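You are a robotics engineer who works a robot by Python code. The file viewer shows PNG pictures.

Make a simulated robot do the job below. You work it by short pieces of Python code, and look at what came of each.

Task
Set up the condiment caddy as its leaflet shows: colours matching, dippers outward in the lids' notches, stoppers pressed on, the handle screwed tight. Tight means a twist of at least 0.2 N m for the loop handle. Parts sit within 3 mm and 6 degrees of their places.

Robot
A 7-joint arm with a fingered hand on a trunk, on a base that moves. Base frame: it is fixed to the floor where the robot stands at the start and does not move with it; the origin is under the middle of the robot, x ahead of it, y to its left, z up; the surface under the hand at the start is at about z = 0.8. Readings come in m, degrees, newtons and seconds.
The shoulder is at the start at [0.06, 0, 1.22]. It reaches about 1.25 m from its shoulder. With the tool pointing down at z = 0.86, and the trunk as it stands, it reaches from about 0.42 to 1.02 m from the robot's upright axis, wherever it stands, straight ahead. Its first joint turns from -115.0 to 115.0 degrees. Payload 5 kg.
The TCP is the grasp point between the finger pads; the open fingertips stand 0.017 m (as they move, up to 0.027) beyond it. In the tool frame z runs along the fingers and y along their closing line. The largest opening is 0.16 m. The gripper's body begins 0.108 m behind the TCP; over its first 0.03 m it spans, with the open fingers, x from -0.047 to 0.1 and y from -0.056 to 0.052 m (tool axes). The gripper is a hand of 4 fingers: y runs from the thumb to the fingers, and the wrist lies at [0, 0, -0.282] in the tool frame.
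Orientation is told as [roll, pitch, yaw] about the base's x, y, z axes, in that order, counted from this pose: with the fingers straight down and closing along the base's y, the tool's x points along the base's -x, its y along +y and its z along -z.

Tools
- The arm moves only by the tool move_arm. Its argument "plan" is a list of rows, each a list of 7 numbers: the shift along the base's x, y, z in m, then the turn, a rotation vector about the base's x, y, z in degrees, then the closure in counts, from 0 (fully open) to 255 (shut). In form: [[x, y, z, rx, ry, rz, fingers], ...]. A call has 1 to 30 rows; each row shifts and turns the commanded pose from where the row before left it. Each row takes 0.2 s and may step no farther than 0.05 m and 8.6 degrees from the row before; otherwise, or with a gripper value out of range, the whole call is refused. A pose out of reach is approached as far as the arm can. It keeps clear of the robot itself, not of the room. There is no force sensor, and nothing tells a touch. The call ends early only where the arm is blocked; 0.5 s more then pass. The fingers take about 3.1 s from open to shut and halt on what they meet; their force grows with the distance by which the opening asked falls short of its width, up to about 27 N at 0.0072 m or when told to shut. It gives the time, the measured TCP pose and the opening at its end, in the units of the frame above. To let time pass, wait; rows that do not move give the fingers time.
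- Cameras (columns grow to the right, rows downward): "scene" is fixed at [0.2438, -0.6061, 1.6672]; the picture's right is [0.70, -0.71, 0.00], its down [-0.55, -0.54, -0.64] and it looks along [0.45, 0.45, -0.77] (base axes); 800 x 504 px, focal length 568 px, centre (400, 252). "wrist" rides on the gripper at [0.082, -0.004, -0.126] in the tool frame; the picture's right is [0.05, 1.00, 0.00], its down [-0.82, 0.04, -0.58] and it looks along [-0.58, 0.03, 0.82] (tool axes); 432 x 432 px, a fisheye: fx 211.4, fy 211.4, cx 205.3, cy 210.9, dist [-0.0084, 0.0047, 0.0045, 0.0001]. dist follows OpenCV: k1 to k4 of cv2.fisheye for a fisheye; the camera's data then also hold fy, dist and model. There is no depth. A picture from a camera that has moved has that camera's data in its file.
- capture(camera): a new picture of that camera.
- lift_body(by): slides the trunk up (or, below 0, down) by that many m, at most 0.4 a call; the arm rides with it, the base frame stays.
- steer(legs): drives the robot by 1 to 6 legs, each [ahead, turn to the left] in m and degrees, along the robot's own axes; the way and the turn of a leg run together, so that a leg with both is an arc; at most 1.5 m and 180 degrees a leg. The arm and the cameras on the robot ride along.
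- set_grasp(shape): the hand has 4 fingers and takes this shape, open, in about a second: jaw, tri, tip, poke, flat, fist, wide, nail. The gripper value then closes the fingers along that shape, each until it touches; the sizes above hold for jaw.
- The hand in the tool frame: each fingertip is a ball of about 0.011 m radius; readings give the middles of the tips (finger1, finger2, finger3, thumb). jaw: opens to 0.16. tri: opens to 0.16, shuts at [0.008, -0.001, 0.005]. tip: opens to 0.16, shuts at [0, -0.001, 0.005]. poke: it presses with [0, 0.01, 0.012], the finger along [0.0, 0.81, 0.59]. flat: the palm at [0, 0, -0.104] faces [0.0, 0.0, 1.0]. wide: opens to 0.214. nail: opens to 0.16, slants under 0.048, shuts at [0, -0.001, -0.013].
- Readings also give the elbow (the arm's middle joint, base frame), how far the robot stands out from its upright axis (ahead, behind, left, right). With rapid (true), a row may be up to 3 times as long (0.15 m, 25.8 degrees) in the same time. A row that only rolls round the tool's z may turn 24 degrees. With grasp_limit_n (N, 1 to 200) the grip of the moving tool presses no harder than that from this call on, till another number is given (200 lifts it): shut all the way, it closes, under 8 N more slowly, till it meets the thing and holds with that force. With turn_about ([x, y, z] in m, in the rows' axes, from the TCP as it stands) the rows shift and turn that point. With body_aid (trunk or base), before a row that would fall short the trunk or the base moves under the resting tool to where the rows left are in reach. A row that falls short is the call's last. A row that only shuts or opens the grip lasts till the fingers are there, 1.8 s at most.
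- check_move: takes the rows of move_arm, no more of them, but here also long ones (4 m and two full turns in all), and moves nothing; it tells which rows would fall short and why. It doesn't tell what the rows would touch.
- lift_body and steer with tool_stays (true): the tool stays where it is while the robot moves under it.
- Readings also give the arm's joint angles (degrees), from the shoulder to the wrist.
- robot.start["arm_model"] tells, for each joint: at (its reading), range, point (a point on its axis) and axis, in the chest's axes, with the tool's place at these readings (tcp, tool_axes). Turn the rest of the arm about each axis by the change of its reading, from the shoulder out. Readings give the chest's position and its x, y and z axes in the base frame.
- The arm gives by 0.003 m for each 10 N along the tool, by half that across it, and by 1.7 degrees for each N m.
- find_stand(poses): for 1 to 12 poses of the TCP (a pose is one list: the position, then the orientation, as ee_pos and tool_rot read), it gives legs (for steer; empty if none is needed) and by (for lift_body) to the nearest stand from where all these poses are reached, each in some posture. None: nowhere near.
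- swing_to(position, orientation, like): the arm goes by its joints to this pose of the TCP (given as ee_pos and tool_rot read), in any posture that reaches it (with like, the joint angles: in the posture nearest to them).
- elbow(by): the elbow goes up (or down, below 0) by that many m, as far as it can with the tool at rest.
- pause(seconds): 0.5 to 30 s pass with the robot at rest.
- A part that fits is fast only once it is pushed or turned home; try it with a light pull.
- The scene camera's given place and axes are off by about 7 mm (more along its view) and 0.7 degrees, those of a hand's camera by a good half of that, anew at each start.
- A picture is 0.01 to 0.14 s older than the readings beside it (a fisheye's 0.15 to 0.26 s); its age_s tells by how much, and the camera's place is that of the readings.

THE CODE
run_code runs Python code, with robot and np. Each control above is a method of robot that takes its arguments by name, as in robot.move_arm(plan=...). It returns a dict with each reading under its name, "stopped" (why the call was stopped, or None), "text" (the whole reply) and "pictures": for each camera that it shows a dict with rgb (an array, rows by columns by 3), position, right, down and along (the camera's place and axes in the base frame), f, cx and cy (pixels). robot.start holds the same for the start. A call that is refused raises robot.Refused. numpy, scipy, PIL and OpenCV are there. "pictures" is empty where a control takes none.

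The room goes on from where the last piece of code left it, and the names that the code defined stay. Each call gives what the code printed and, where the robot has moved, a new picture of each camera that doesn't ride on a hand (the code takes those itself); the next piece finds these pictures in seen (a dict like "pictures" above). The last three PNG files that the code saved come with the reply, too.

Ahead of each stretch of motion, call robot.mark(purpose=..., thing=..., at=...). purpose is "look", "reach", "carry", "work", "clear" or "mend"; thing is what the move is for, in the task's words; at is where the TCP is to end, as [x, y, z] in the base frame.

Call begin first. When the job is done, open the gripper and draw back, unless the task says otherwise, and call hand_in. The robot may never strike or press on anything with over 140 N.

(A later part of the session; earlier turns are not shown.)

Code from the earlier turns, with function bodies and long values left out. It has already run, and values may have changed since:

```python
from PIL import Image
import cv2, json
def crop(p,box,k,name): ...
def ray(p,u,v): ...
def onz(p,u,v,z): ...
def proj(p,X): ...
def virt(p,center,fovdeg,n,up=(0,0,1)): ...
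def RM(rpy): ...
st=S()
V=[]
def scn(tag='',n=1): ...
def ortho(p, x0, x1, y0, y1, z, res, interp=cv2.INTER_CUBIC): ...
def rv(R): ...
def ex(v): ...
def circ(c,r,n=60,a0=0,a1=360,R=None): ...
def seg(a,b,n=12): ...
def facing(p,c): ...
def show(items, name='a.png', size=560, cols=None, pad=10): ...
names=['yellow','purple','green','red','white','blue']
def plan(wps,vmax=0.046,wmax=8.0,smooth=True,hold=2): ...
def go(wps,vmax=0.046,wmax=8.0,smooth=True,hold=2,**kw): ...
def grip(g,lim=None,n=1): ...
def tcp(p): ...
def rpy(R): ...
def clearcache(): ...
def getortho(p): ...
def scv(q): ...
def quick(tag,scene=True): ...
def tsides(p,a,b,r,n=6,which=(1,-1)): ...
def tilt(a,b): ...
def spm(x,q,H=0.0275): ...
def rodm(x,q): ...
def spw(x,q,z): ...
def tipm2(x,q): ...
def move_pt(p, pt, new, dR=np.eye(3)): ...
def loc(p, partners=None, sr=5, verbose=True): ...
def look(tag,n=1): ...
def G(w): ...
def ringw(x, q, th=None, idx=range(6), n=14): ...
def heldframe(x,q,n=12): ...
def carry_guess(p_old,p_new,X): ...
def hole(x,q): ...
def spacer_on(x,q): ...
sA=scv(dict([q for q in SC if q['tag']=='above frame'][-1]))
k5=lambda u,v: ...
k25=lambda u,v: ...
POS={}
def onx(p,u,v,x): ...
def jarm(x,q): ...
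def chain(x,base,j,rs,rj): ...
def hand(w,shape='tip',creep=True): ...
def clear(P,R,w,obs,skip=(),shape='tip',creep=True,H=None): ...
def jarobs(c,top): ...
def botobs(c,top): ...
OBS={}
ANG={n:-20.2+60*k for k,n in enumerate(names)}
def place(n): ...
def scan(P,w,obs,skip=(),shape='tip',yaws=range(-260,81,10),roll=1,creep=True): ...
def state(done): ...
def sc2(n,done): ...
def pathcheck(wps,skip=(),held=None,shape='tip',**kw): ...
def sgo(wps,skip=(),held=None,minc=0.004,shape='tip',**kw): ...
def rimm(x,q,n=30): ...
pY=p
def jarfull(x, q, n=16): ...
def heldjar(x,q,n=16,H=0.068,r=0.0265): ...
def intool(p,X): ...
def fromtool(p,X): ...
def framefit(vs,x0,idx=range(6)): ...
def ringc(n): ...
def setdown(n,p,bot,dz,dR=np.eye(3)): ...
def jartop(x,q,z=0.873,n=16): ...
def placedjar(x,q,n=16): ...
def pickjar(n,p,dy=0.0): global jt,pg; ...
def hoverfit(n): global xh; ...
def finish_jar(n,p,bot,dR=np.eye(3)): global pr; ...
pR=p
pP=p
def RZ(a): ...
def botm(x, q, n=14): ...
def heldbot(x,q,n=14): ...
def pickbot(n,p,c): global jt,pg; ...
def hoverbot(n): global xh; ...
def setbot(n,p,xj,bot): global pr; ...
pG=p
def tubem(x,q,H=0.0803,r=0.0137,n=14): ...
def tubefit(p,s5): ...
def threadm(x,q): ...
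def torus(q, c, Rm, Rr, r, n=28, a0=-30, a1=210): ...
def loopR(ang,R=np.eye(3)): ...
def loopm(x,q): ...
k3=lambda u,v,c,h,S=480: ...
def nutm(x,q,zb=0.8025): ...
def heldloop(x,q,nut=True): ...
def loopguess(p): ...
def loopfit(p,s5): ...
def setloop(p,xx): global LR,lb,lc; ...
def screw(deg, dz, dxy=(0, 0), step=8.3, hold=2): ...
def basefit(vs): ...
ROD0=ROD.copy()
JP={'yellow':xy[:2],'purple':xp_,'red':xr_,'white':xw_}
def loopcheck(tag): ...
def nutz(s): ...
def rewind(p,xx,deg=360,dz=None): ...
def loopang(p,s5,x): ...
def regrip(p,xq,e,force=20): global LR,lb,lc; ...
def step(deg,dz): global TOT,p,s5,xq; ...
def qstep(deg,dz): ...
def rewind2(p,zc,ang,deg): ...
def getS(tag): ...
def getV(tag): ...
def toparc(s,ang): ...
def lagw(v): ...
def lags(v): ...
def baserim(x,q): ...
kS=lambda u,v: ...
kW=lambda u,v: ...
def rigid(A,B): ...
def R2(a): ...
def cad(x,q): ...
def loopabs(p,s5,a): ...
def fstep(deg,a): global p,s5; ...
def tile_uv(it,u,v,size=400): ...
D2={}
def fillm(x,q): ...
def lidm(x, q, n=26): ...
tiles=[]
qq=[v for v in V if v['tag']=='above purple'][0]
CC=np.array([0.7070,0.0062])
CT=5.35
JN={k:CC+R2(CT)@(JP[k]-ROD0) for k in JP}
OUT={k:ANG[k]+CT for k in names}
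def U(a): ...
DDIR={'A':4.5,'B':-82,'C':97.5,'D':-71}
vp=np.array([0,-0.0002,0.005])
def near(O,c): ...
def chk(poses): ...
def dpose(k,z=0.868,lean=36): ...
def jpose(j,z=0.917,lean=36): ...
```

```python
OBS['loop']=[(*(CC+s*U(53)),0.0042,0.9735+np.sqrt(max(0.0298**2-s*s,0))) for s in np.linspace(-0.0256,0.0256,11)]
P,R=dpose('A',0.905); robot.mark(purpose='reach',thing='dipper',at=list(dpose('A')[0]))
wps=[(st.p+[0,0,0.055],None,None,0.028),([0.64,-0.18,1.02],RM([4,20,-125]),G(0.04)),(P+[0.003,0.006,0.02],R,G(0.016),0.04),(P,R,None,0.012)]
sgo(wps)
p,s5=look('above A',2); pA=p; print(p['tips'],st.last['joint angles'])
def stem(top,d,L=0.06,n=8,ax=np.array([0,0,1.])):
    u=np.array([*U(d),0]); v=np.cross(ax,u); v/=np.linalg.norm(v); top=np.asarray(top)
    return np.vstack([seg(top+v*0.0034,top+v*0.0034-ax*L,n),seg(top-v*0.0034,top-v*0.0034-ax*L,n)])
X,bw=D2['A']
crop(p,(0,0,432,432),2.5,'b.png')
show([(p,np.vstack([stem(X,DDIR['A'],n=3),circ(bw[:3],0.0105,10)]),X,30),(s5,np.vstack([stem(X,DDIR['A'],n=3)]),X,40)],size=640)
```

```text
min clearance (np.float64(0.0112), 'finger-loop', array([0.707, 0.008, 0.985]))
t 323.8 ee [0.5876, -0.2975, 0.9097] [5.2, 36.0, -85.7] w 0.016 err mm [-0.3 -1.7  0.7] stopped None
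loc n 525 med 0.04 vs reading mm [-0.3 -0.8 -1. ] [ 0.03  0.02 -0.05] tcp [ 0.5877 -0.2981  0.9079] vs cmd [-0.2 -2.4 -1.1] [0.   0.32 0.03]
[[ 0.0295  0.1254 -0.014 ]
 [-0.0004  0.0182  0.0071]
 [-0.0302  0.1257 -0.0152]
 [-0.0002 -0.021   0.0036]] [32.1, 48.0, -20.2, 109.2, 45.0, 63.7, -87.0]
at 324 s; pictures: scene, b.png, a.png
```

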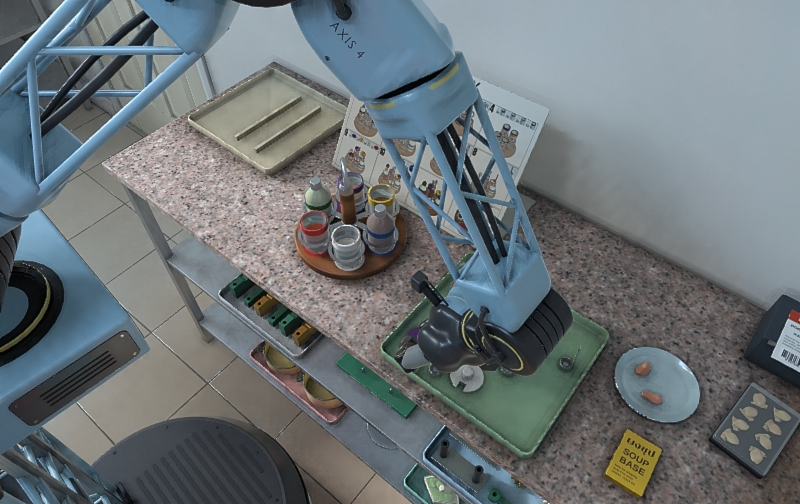

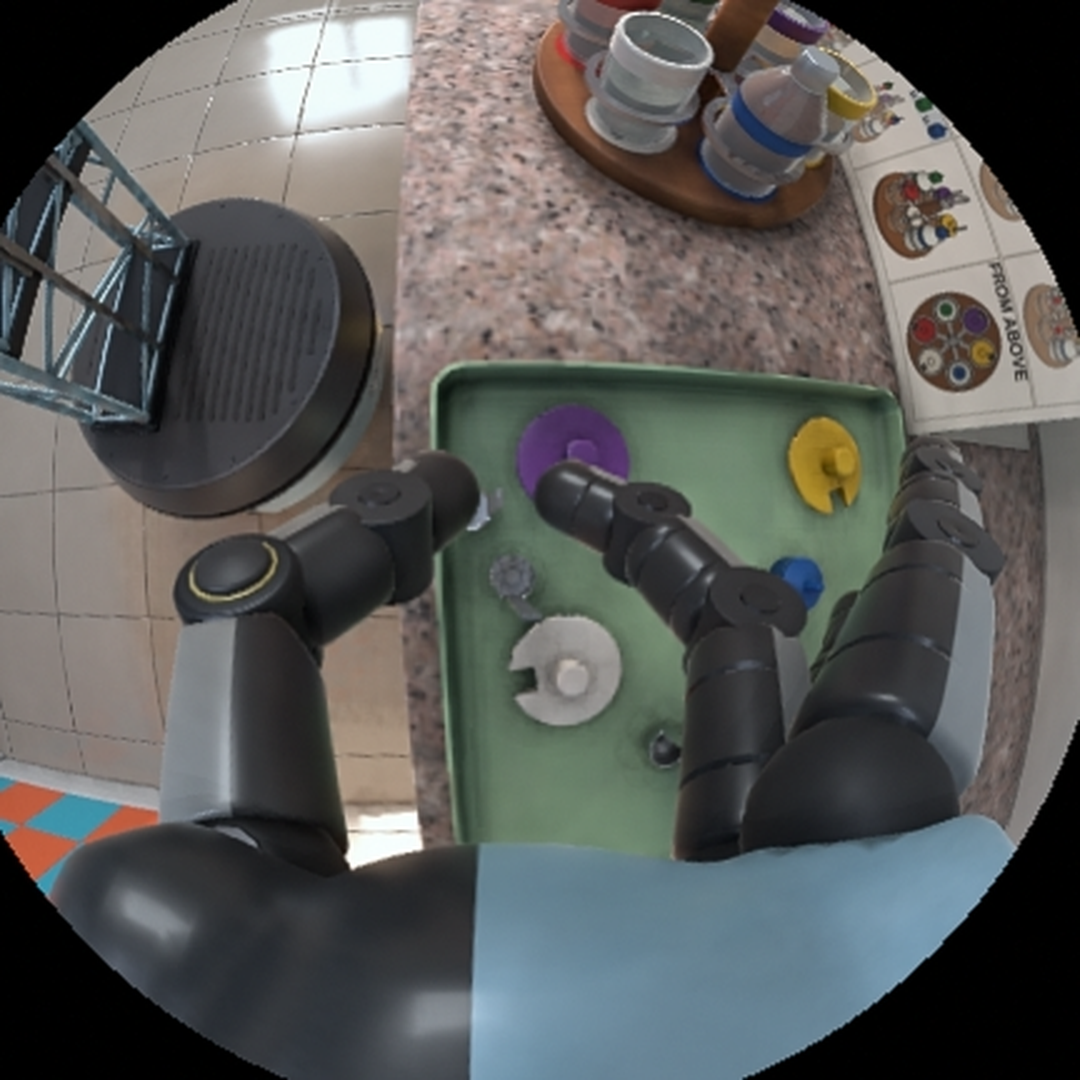

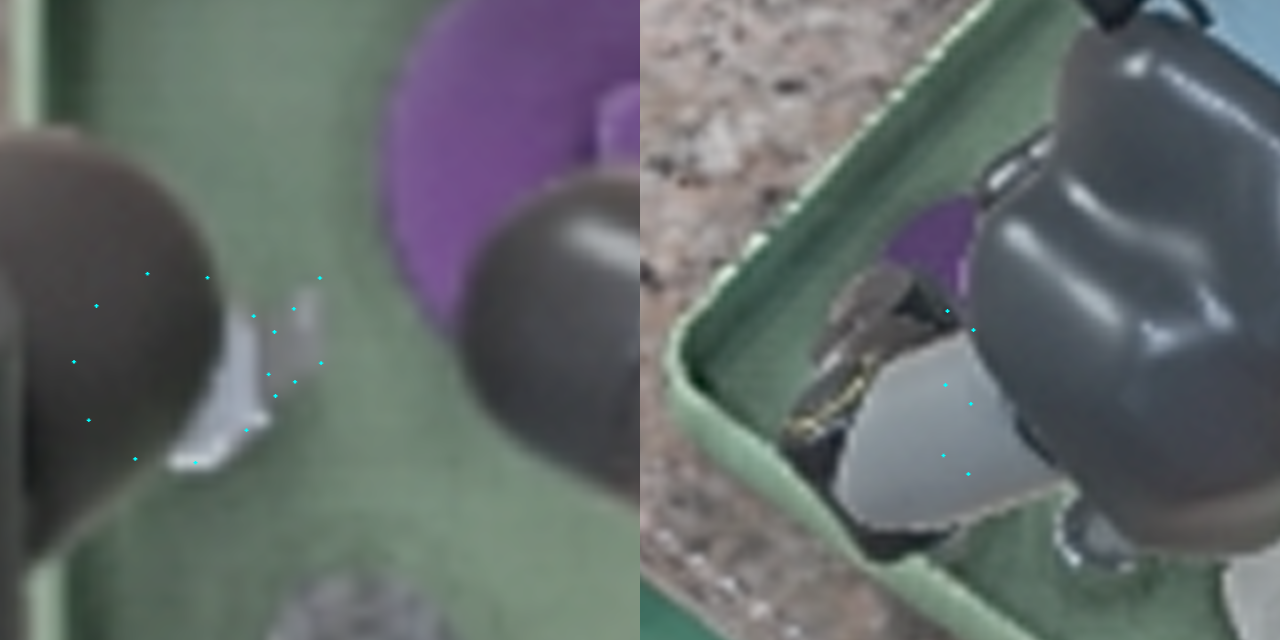

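```python
def tile1(q,c,h,u,v,size=640): return proj(q,c)+(np.array([u,v])-size/2)*2*h/size
XA=onz(p,*tile1(p,X,30,309,324),0.8752); print(XA)
t,R=tcp(p); P=st.p+np.array([*XA[:2],0.8672])-(t+R@vp)
go([(P+[0,0,0.014],None,None,0.012),(P,None,None,0.006)],hold=2)
p,s5=look('at A',2); print('stem top in tool',intool(p,XA),p['tips'])
show([(p,np.vstack([stem(XA,DDIR['A'],n=2),circ(bw[:3],0.0105,10)]),XA,30)],size=800)
```

```text
[ 0.5872 -0.2931  0.8752]
t 325.7 ee [0.5872, -0.2943, 0.8719] [5.1, 35.9, -85.7] w 0.016 err mm [-0.2 -0.7 -0.5] stopped None
loc n 485 med 0.04 vs reading mm [-0.2 -1.   0.7] [ 0.03  0.01 -0.05] tcp [ 0.5879 -0.296   0.8719] vs cmd [ 0.6 -2.3 -0.4] [-0.09  0.31 -0.03]
stem top in tool [ 0.0043 -0.0005 -0.001 ] [[ 0.0295  0.1254 -0.014 ]
 [-0.0004  0.0182  0.0071]
 [-0.0302  0.1257 -0.0152]
 [-0.0002 -0.021   0.0036]]
at 326 s; pictures: scene, a.png
```

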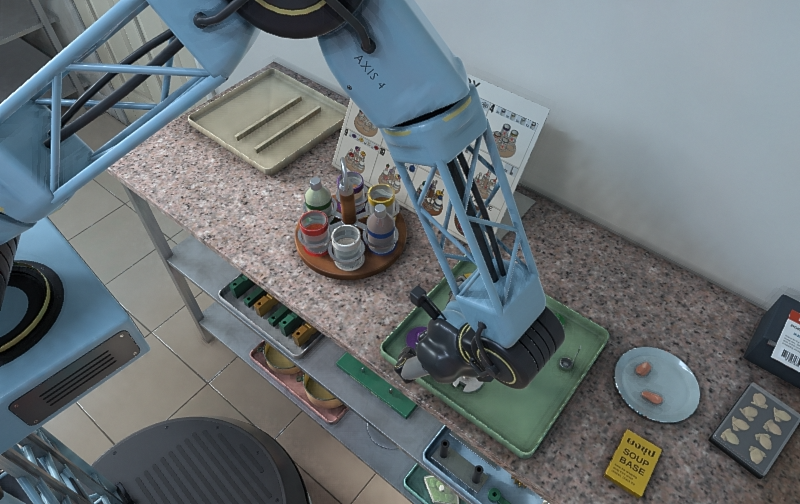

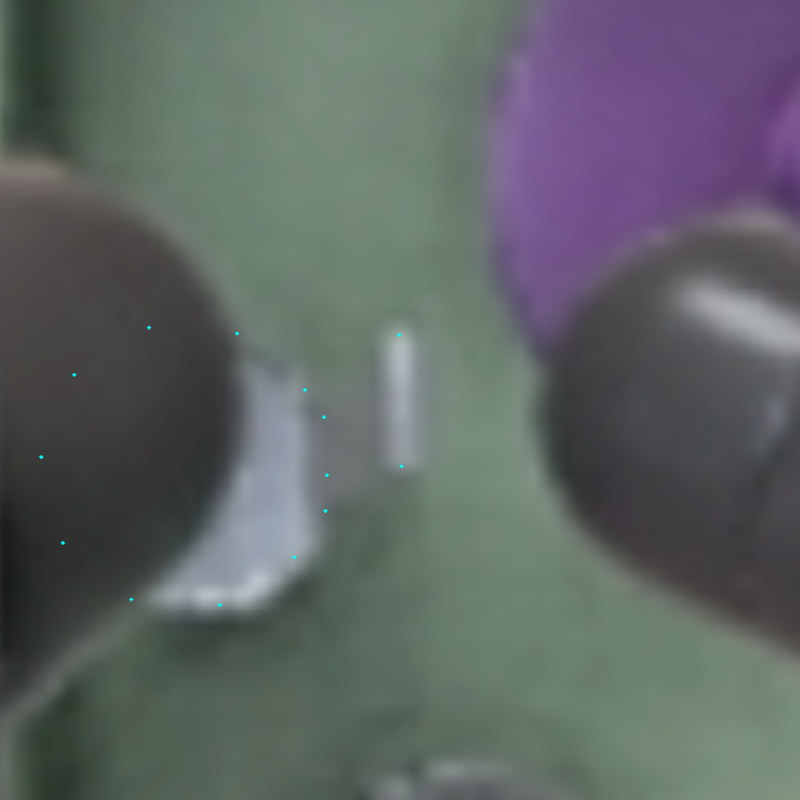

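```python
p0=p; grip(255,8)
pg,_=look('A gripped',2)
robot.mark(purpose='carry',thing='dipper',at=list(jpose('white')[0]))
go([(st.p+[0,0,0.012],None,None,0.006),(st.p+[0.0,0.006,0.07],None,None,0.025)],hold=2)
p,s5=look('A lifted',2); print(p['tips'])
def pinchimg(vs,name='a.png'):
    Image.fromarray(np.hstack([(255*(cv2.resize(v['rgb'][168:232,170:234],None,fx=8,fy=8,interpolation=cv2.INTER_CUBIC)/255.)**0.7).astype(np.uint8) for v in vs])).save(name)
pinchimg((p0,pg,p))
```

```text
t 327.4 ee [0.5872, -0.2942, 0.8719] [5.1, 35.9, -85.7] w 0.0004 err mm [-0.2 -0.6 -0.5] stopped None
[[0.0305, 0.1105, -0.0043], [0.0004, 0.0094, 0.0059], [-0.0296, 0.1104, -0.0039], [-0.0005, -0.0116, 0.0035]]
loc n 504 med 0.04 vs reading mm [-0.2 -1.1  0.6] [ 0.02 -0.   -0.06] tcp [ 0.588  -0.2959  0.8719] vs cmd [ 0.6 -2.3 -0.5] [-0.11  0.3  -0.03]
t 329.4 ee [0.5883, -0.2878, 0.9424] [5.2, 35.9, -85.7] w 0.0004 err mm [ 0.9 -0.2  0. ] stopped None
loc n 677 med 0.03 vs reading mm [-0.9 -2.2  0. ] [-0.06  0.01 -0.1 ] tcp [ 0.5888 -0.2904  0.9419] vs cmd [ 1.5 -2.7 -0.5] [-0.17  0.27 -0.04]
[[ 0.0304  0.0943  0.0047]
 [ 0.0004  0.0094  0.0059]
 [-0.03    0.0943  0.0046]
 [-0.0005 -0.0116  0.0035]]
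at 329 s; pictures: scene, a.png
```

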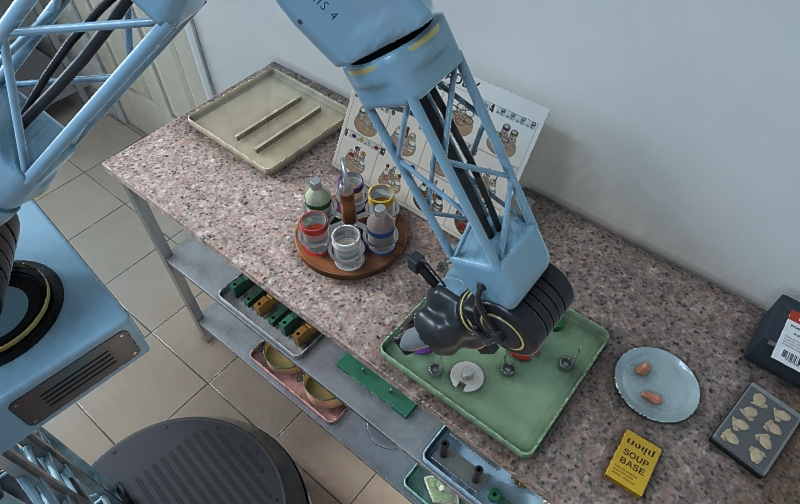

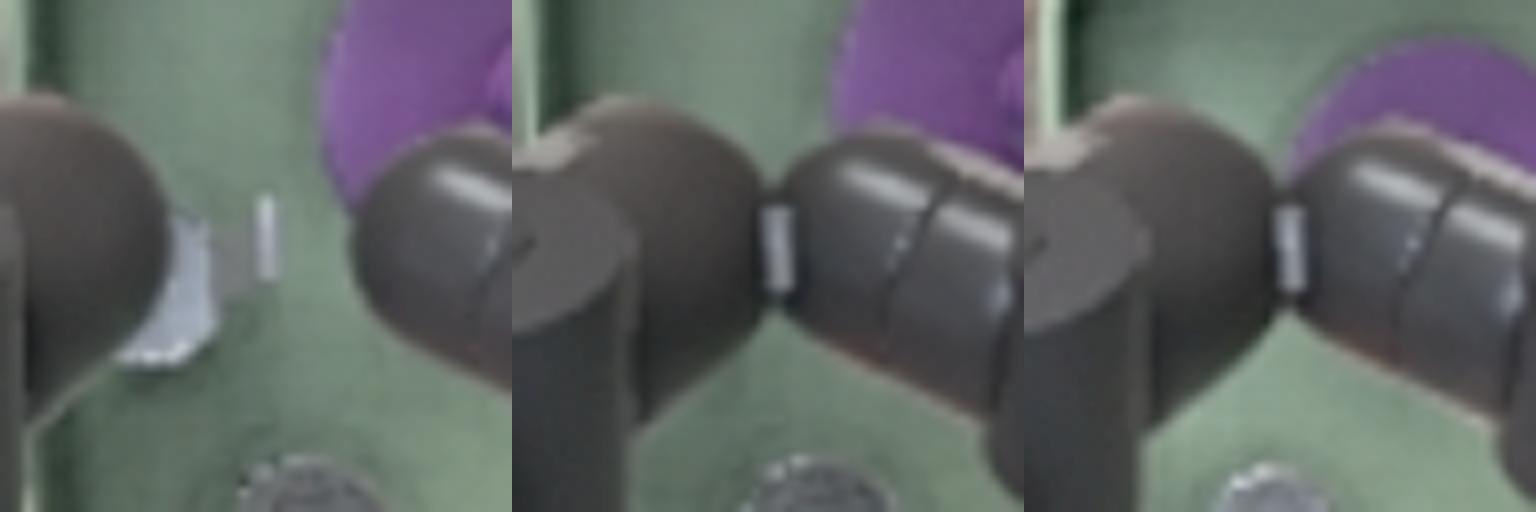

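```python
import inspect
print(st.p, rpy(st.R), st.g, st.shape)
print(list(OBS.keys()) if isinstance(OBS,dict) else OBS)
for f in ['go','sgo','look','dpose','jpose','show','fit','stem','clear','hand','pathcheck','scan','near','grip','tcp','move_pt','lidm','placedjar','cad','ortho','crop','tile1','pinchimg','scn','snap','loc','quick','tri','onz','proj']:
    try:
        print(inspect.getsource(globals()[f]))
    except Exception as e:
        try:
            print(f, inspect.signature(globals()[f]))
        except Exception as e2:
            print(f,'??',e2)
```

```text
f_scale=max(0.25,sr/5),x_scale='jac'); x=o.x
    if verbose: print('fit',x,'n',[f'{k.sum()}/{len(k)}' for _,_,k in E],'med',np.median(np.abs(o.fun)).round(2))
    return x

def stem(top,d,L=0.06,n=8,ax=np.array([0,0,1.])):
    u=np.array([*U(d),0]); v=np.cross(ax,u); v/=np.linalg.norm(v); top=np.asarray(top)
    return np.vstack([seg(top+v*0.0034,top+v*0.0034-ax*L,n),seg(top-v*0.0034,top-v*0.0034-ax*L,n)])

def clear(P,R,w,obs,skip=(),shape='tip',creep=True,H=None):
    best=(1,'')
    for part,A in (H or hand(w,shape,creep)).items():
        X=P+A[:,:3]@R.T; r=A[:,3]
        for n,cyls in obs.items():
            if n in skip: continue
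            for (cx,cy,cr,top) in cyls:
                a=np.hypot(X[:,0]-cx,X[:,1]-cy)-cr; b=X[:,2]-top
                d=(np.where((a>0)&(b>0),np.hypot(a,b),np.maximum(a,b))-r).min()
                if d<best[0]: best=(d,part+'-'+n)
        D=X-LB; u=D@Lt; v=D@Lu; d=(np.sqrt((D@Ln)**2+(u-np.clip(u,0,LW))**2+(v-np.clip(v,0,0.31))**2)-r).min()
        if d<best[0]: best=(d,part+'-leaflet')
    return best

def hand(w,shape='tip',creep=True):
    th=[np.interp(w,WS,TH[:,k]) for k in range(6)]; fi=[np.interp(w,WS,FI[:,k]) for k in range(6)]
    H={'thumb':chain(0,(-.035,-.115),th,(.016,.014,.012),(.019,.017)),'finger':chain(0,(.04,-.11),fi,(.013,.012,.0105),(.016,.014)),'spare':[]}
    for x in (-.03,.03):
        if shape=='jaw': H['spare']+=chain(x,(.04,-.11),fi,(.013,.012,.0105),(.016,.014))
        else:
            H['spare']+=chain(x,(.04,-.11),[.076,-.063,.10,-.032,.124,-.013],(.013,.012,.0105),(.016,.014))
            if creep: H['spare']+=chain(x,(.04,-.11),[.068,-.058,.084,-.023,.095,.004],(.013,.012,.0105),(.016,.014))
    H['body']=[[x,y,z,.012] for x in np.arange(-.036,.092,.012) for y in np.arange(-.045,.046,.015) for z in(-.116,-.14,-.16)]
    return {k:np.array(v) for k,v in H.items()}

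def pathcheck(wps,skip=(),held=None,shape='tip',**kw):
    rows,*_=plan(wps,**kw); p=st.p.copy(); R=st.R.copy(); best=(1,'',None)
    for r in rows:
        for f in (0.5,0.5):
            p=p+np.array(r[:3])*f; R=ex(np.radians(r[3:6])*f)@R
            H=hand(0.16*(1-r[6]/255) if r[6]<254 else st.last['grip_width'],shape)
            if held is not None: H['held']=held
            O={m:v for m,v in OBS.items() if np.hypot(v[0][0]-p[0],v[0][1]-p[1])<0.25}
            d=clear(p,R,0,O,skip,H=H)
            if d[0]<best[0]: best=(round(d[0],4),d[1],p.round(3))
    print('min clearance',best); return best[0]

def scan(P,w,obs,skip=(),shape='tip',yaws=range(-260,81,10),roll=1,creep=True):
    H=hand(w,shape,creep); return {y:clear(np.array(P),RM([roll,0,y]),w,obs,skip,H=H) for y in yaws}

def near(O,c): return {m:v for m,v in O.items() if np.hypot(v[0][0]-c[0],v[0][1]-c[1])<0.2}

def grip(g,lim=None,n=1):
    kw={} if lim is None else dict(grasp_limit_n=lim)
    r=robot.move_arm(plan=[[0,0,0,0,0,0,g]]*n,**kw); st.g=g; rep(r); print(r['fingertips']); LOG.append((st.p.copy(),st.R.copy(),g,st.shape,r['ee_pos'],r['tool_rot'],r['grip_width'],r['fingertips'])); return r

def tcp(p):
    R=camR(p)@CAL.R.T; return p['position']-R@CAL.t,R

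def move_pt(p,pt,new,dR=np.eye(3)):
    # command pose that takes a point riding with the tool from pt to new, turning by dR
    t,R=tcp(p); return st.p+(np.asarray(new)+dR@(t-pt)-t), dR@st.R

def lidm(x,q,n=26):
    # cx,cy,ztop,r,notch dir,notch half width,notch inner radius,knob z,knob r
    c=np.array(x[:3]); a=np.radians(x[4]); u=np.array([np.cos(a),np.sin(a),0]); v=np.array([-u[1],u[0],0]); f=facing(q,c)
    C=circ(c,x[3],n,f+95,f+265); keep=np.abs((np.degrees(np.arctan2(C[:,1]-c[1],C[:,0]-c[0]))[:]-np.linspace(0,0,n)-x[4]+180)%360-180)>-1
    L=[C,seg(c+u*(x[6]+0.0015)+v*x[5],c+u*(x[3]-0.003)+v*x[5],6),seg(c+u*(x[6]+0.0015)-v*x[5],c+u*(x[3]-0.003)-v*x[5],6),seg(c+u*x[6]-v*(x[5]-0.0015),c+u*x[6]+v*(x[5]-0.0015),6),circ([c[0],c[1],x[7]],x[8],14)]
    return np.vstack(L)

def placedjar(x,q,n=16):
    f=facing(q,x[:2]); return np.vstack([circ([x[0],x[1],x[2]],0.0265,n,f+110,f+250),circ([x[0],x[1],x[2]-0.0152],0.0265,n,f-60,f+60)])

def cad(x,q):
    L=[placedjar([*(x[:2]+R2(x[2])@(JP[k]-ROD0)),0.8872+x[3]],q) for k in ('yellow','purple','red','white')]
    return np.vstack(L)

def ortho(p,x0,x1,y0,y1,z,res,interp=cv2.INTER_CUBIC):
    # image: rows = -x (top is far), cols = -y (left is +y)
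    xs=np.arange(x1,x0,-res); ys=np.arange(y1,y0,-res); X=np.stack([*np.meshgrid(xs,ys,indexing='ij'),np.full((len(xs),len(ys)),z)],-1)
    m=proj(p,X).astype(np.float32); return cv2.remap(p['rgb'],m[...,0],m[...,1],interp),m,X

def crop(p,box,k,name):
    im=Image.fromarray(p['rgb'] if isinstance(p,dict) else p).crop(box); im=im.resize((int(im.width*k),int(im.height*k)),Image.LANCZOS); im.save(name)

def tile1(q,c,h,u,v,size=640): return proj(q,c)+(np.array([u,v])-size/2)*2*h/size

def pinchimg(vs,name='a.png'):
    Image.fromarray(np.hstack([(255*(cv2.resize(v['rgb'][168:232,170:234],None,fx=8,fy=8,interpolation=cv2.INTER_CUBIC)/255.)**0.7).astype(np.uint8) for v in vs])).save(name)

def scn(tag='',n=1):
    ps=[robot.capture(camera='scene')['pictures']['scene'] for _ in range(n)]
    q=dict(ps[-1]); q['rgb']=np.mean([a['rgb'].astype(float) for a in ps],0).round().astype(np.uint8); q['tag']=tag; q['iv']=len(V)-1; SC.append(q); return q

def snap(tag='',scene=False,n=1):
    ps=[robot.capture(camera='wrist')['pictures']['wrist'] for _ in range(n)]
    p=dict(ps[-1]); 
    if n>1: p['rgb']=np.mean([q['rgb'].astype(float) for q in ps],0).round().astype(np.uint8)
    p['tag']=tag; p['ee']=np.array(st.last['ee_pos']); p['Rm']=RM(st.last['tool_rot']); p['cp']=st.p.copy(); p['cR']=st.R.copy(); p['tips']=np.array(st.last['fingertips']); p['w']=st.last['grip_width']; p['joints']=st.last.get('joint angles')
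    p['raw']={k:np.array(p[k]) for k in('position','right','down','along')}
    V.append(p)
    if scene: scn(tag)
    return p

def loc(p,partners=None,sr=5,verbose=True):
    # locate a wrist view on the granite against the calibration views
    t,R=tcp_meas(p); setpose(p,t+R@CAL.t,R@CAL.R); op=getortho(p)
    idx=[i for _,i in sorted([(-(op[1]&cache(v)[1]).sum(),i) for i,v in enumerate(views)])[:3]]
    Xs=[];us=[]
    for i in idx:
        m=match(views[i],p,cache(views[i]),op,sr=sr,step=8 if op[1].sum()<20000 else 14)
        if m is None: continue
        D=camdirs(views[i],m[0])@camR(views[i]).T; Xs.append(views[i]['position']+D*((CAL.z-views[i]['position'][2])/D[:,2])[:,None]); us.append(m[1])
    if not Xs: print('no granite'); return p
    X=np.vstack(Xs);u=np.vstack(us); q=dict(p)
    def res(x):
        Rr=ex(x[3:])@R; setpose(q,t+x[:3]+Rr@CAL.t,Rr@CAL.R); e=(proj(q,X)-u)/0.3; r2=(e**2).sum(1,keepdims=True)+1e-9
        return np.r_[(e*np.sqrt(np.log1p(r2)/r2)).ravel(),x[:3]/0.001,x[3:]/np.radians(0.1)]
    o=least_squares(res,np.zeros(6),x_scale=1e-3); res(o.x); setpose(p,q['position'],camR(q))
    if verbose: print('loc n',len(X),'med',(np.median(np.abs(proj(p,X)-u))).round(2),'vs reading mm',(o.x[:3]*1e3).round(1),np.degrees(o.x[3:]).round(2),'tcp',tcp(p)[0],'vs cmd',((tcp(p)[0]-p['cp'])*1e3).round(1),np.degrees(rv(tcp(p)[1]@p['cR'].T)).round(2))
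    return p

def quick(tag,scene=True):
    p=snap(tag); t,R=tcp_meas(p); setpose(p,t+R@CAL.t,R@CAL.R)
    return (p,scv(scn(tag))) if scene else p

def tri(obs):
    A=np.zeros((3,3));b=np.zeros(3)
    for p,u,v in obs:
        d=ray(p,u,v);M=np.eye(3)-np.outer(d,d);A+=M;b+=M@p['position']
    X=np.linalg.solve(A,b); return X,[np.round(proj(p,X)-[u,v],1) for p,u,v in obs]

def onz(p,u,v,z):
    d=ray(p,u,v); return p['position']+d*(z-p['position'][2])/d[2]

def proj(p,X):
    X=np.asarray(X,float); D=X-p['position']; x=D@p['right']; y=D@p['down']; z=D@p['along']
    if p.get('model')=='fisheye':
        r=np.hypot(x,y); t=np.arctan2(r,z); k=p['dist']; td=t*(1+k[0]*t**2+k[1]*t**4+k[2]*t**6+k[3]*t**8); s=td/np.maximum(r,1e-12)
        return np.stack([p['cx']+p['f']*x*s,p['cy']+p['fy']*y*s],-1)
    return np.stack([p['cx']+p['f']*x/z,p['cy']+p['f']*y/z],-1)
at 329 s; pictures: none, as the robot has not moved
```

```python
print(st.p, rpy(st.R), st.g, st.shape)
print({k:[tuple(np.round(c,4)) for c in v][:4] for k,v in OBS.items()})
```

```text
[ 0.5874 -0.2876  0.9424] [  5.5  36.  -85.5] 255 tip
{'lid purple': [(np.float64(0.6275), np.float64(-0.2678), np.float64(0.029), np.float64(0.812)), (np.float64(0.6275), np.float64(-0.2678), np.float64(0.008), np.float64(0.826))], 'lid yellow': [(np.float64(0.7796), np.float64(-0.253), np.float64(0.029), np.float64(0.812)), (np.float64(0.7796), np.float64(-0.253), np.float64(0.008), np.float64(0.826))], 'lid red': [(np.float64(0.7427), np.float64(-0.4016), np.float64(0.029), np.float64(0.812)), (np.float64(0.7427), np.float64(-0.4016), np.float64(0.008), np.float64(0.826))], 'lid white': [(np.float64(0.6308), np.float64(-0.3697), np.float64(0.029), np.float64(0.812)), (np.float64(0.6308), np.float64(-0.3697), np.float64(0.008),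 np.float64(0.826))], 'stop blue': [(np.float64(0.7545), np.float64(-0.3218), np.float64(0.015), np.float64(0.826))], 'stop green': [(np.float64(0.8259), np.float64(-0.4103), np.float64(0.015), np.float64(0.826))], 'dipA': [(np.float64(0.5879), np.float64(-0.2928), np.float64(0.0036), np.float64(0.8755)), (np.float64(0.577), np.float64(-0.2938), np.float64(0.011), np.float64(0.813))], 'dipB': [(np.float64(0.6007), np.float64(-0.3336), np.float64(0.0036), np.float64(0.8755)), (np.float64(0.6001), np.float64(-0.3246), np.float64(0.011), np.float64(0.813))], 'dipC': [(np.float64(0.6849), np.float64(-0.4012), np.float64(0.0036), np.float64(0.8755)), (np.float64(0.6859), np.float64(-0.4106), np.float64(0.011), np.float64(0.813))], 'dipD': [(np.float64(0.7671), np.float64(-0.4832), np.float64(0.0036), np.float64(0.8755)), (np.float64(0.7649), np.float64(-0.4748), np.float64(0.011), np.float64(0.813))], 'rod': [(np.float64(0.707), np.float64(0.0062), np.float64(0.0137), np.float64(0.948))], 'yellow': [(np.float64(0.7777), np.float64(-0.0123), np.float64(0.0265), np.float64(0.8875))], 'white': [(np.float64(0.6551), np.float64(-0.0462), np.float64(0.0265), np.float64(0.8875))], 'red': [(np.float64(0.6369), np.float64(0.0255), np.float64(0.0265), np.float64(0.8875))], 'purple': [(np.float64(0.759), np.float64(0.0577), np.float64(0.0265), np.float64(0.8875))], 'bluebot': [(np.float64(0.7255), np.float64(-0.0651), np.float64(0.027), np.float64(0.881)), (np.float64(0.7255), np.float64(-0.0651), np.float64(0.02), np.float64(0.897)), (np.float64(0.7255), np.float64(-0.0651), np.float64(0.0105), np.float64(0.921))], 'greenbot': [(np.float64(0.6893), np.float64(0.0768), np.float64(0.027), np.float64(0.881)), (np.float64(0.6893), np.float64(0.0768), np.float64(0.02), np.float64(0.897)), (np.float64(0.6893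), np.float64(0.0768), np.float64(0.0105), np.float64(0.921))], 'loop': [(np.float64(0.6916), np.float64(-0.0142), np.float64(0.0042), np.float64(0.9888)), (np.float64(0.6947), np.float64(-0.0102), np.float64(0.0042), np.float64(0.9951)), (np.float64(0.6978), np.float64(-0.0061), np.float64(0.0042), np.float64(0.999)), (np.float64(0.7008), np.float64(-0.002), np.float64(0.0042), np.float64(1.0015))]}
at 329 s; pictures: none, as the robot has not moved
```

```python
OBS.pop('dipA',None)
pa,sa=look('A lifted',2)
t,R=tcp(pa); print(t)
Image.fromarray(cv2.resize(sa['rgb'],None,fx=2,fy=2,interpolation=cv2.INTER_CUBIC)).save('a.png')
Image.fromarray(cv2.resize(pa['rgb'],None,fx=2,fy=2,interpolation=cv2.INTER_CUBIC)).save('b.png')
print(DDIR,D2)
print(st.last['joint angles'] if 'joint angles' in st.last else st.last.keys())
```

```text
loc n 679 med 0.03 vs reading mm [-0.9 -2.2 -0. ] [-0.06  0.01 -0.1 ] tcp [ 0.5888 -0.2904  0.9419] vs cmd [ 1.5 -2.7 -0.5] [-0.17  0.28 -0.04]
[ 0.5888 -0.2904  0.9419]
{'A': 4.5, 'B': -82, 'C': 97.5, 'D': -71} {'A': (array([ 0.5879, -0.2928,  0.8766]), array([ 0.577 , -0.2938,  0.8131,  0.0103])), 'B': (array([ 0.6007, -0.3336,  0.8752]), array([ 0.6001, -0.3246,  0.8128,  0.01  ])), 'C': (array([ 0.6849, -0.4012,  0.8739]), array([ 0.6859, -0.4106,  0.8115,  0.0102])), 'D': (array([ 0.7671, -0.4832,  0.8737]), array([ 0.7649, -0.4748,  0.8123,  0.0103]))}
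[30.5, 44.5, -21.5, 110.6, 44.1, 65.4, -85.3]
at 329 s; pictures: a.png, b.png
```

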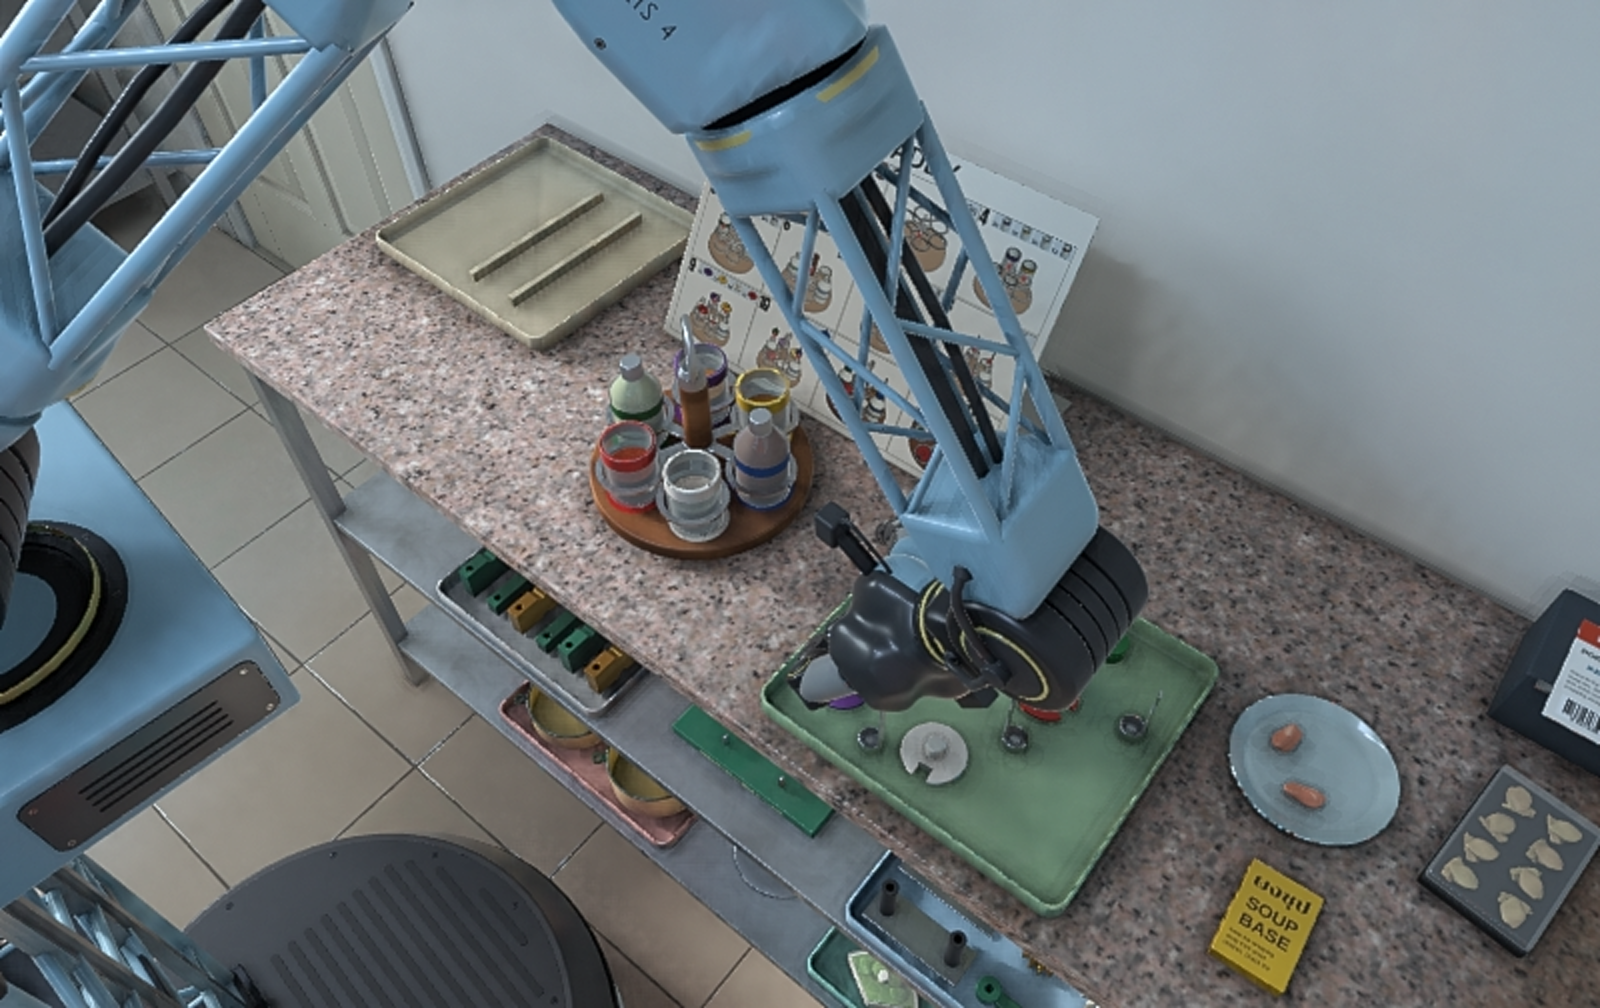

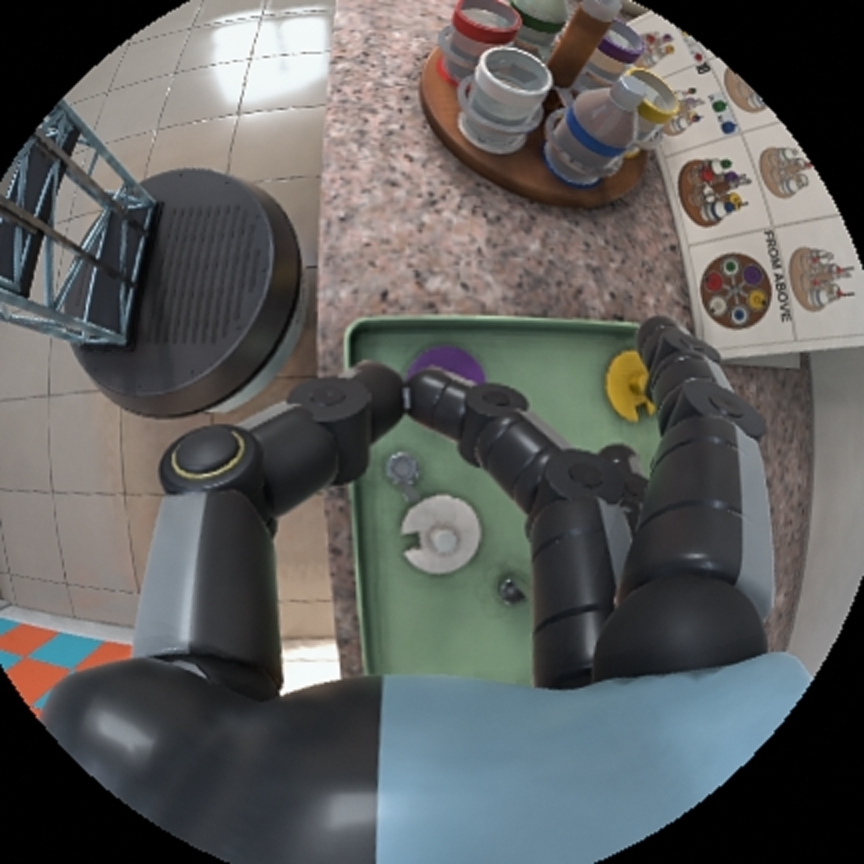

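```python
tg,Rg=tcp(pg)
top_t=np.array([0.004,-0.0003,-0.001]); topw=fromtool(pg,top_t); print(topw)
def dipH(top_t,R0,d):
    # held dipper spheres in tool frame (R0 = tool orientation when upright, d = stem direction)
    L=[]
    for s in np.linspace(0.02,0.06,6): L.append([*(top_t+R0.T@np.array([0,0,-s])),0.0036])
    c=np.array([*(-0.0098*U(d)),-0.0675])
    for a in range(0,360,45): L.append([*(top_t+R0.T@(c+np.array([*(0.006*U(a)),0]))),0.005])
    return np.array(L)
HD=dipH(top_t,Rg,4.5)
Ph,Rh=jpose('white',0.961); print(Ph,rpy(Rh))
mid=np.array([0.612,-0.13,0.972])
wps=[(mid,RM([5.5,36,-195]),None),(Ph,Rh,None)]
pathcheck(wps,held=HD)
chk([(w[0],w[1]) for w in wps])
for z in (0.961,0.94,0.917):
    P,R=jpose('white',z); print(z,clear(P,R,0.0,near(OBS,P),skip=('white',)),clear(P,R,0.014,near(OBS,P),skip=('white',)))
```

```text
[ 0.5874 -0.2933  0.875 ]
[ 0.6396 -0.0577  0.965 ] [  5.5   36.   135.15]
min clearance (np.float64(0.0081), 'held-white', array([ 0.64 , -0.058,  0.965]))
would fall short: row 1, 2 (row 1: joint 4 at its end (1 is at the shoulder); short by 0.054 m and 37.0 degrees; another posture of the arm reaches the last pose; with body_aid the robot looks for a place from which the rows are in reach)
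0.961 (np.float64(0.012385212892184288), 'thumb-loop') (np.float64(0.01163524519111635), 'thumb-loop')
0.94 (np.float64(0.010524791687408268), 'thumb-loop') (np.float64(0.010175139596996903), 'thumb-loop')
0.917 (np.float64(0.010524791687408268), 'thumb-loop') (np.float64(0.010175139596996903), 'thumb-loop')
at 329 s; pictures: scene
```

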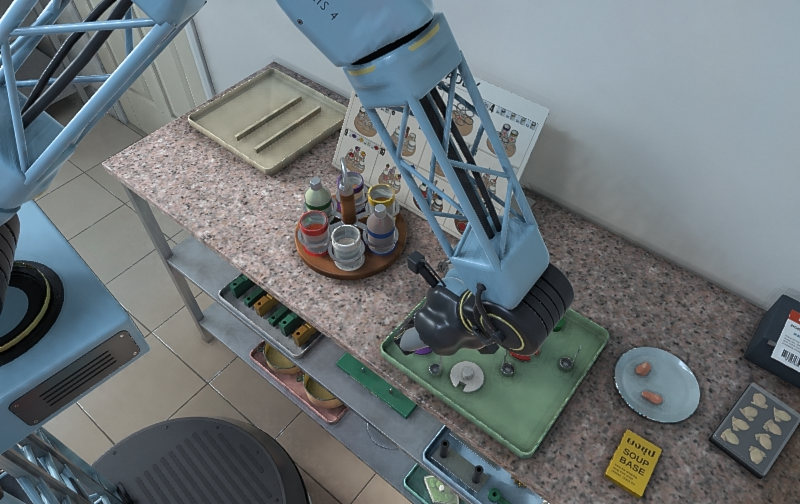

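```python
def chkw(wps,**kw):
    rows,*_=plan(wps,**kw); out=[]
    # merge to <=30 rows
    rows=np.array(rows)
    if len(rows)>30:
        k=int(np.ceil(len(rows)/30)); M=[]
        for i in range(0,len(rows),k):
            b=rows[i:i+k]; Rr=np.eye(3)
            for r in b: Rr=ex(np.radians(r[3:6]))@Rr
            M.append([*b[:,:3].sum(0),*np.degrees(rv(Rr)),b[-1,6]])
        rows=np.array(M)
    t=robot.check_move(plan=[[float(x) for x in r] for r in rows])['text'].split('\n')[0]; print(len(rows),t[:260]); return t
for xm in (0.65,0.67,0.69):
    wps=[(np.array([xm-0.01,-0.22,0.98]),RM([5.5,36,-135]),None),(np.array([xm,-0.15,0.995]),RM([5.5,36,-180]),None),(Ph,Rh,None)]
    chkw(wps); pathcheck(wps,held=HD)
print(st.last['text'])
```

```text
23 would fall short: row 14, 15, 16, 17, 18, 19, 20 (row 14: joint 4 at its end (1 is at the shoulder); short by 0.012 m and 7.0 degrees; another posture of the arm reaches the last pose; with body_aid the robot looks for a place from which the rows are in reach)
min clearance (np.float64(0.0081), 'held-white', array([ 0.64 , -0.058,  0.965]))
23 would fall short: row 16, 17 (row 16: joint 4, 5 at its end (1 is at the shoulder); short by 0.017 m and 7.0 degrees; another posture of the arm reaches the last pose; with body_aid the robot looks for a place from which the rows are in reach)
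min clearance (np.float64(0.0081), 'held-white', array([ 0.64 , -0.058,  0.965]))
23 every row is in reach
min clearance (np.float64(0.0081), 'held-white', array([ 0.64 , -0.058,  0.965]))
time_s: 329.4
ee_pos: [0.5883, -0.2878, 0.9424]
tool_rot: [5.2, 35.9, -85.7]
grip_width: 0.0004
shape: tip
fingertips: [[0.0304, 0.0943, 0.0047], [0.0004, 0.0094, 0.0059], [-0.03, 0.0943, 0.0046], [-0.0005, -0.0116, 0.0035]]
joint angles: [30.5, 44.5, -21.5, 110.6, 44.1, 65.4, -85.3]
elbow: [0.4764, -0.2089, 1.5491]
joints allow a turn about the tool's z of: [280.0, -180.0]
trunk travel left (down, up): [-0.575, 0.415]
robot x, y, heading: [0.095, -0.0005, -0.3]
stands out: [0.6, 0.31, 0.35, 0.511]
chest position: [0.0984, -0.0008, 1.2199]
chest axes: [[1.0, -0.0017, -0.0001], [0.0017, 1.0, 0.0002], [0.0001, -0.0002, 1.0]]
at 329 s; pictures: scene
```

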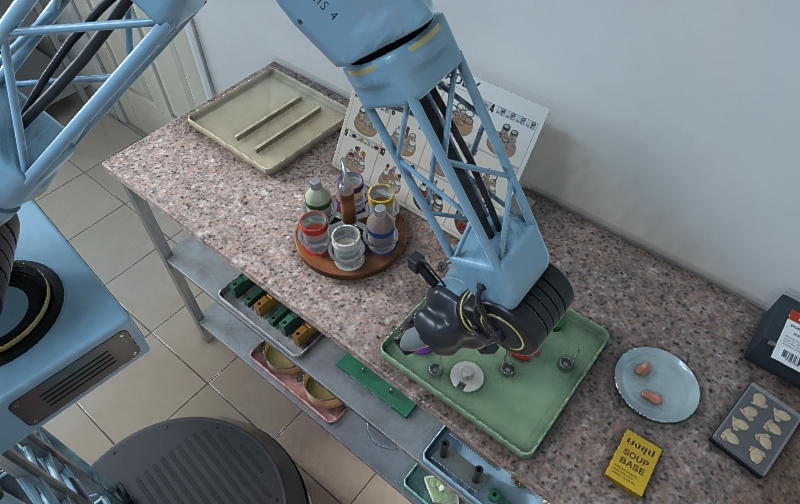

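```python
xm=0.695
wps=[(np.array([xm-0.025,-0.225,0.975]),RM([5.5,36,-133]),None),(np.array([xm,-0.15,0.99]),RM([5.5,36,-180]),None),(Ph+[-0.0005,0.002,0.002],Rh,None)]
t=chkw(wps); assert 'every' in t
robot.mark(purpose='carry',thing='dipper to the white jar',at=[float(x) for x in jpose('white',0.917)[0]])
sgo(wps,held=HD,minc=0.005)
pw,sw=look('A hover white',2)
c=np.array([*JN['white'],0.8875])
def dipm(top,d,ax=np.array([0,0,1.])):
    top=np.asarray(top); cc=top-np.array([*(0.0098*U(d)),0])-ax*0.0625
    return np.vstack([stem(top,d),circ(cc,0.0108,16)])
tw=fromtool(pw,top_t); print(tw,'target',JN['white']+0.0193*U(OUT['white']))
C=np.vstack([circ(c,0.0265,24),dipm(tw,OUT['white'])])
show([(pw,C,c,70),(sw,C,c+[0,0,0.03],45),(pw,C[:1],c,70),(sw,C[:1],c+[0,0,0.03],45)],'a.png',640)
```

```text
22 every row is in reach
min clearance (np.float64(0.0101), 'held-white', array([ 0.639, -0.056,  0.967]))
t 334.9 ee [0.6399, -0.0554, 0.9652] [5.1, 36.1, 134.8] w 0.0004 err mm [ 0.8  0.3 -1.8] stopped None
loc n 893 med 0.06 vs reading mm [-1.  -1.4  0.2] [-0.03  0.06 -0.13] tcp [ 0.6383 -0.0574  0.9655] vs cmd [-0.8 -1.7 -1.5] [ 0.14 -0.21 -0.23]
[ 0.6404 -0.059   0.9686] target [ 0.6415 -0.0599]
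at 335 s; pictures: scene, a.png
```

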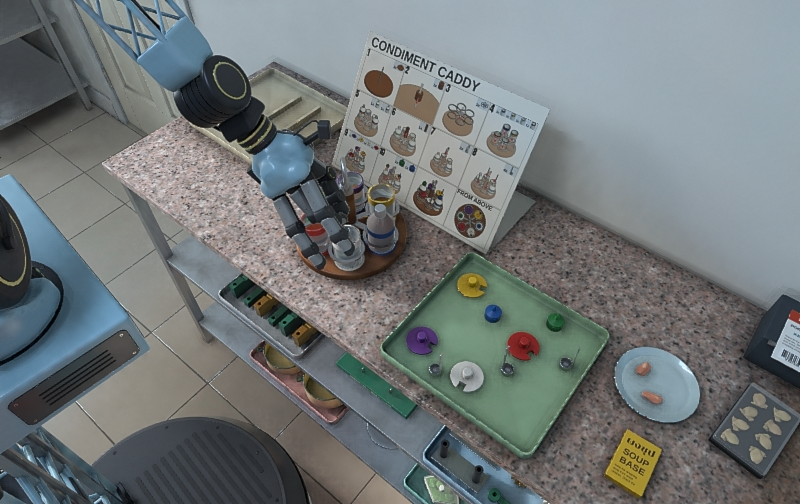

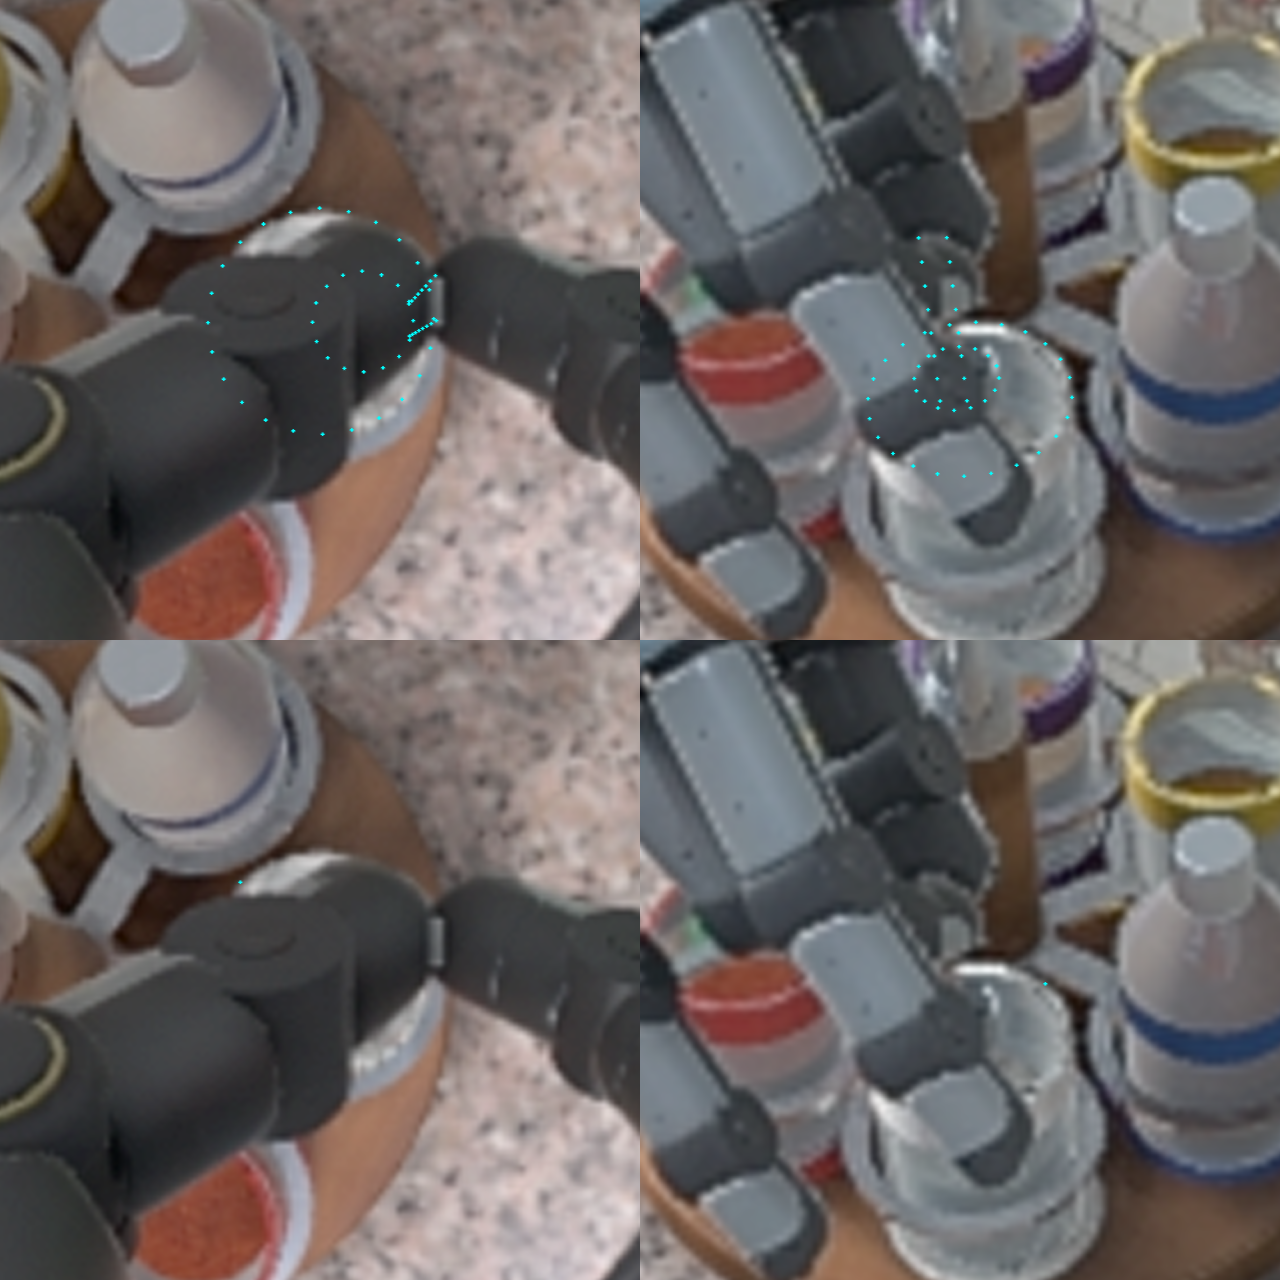

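```python
sw=scv(scn('A hover white',n=8))
cc=c+[0,0,0.03]
show([(sa,C[:1],cc,28),(sw,C[:1],cc,28),(sw,C,cc,28),(pw,np.vstack([circ([*JN['blue'],0.921],0.0105,20),circ([*JN['red'],0.8875],0.0265,30),circ([*JN['yellow'],0.8875],0.0265,30),circ(c,0.0265,30)]),np.array([*CC,0.89]),110)],'a.png',700)
```

```text
at 335 s; pictures: a.png
```

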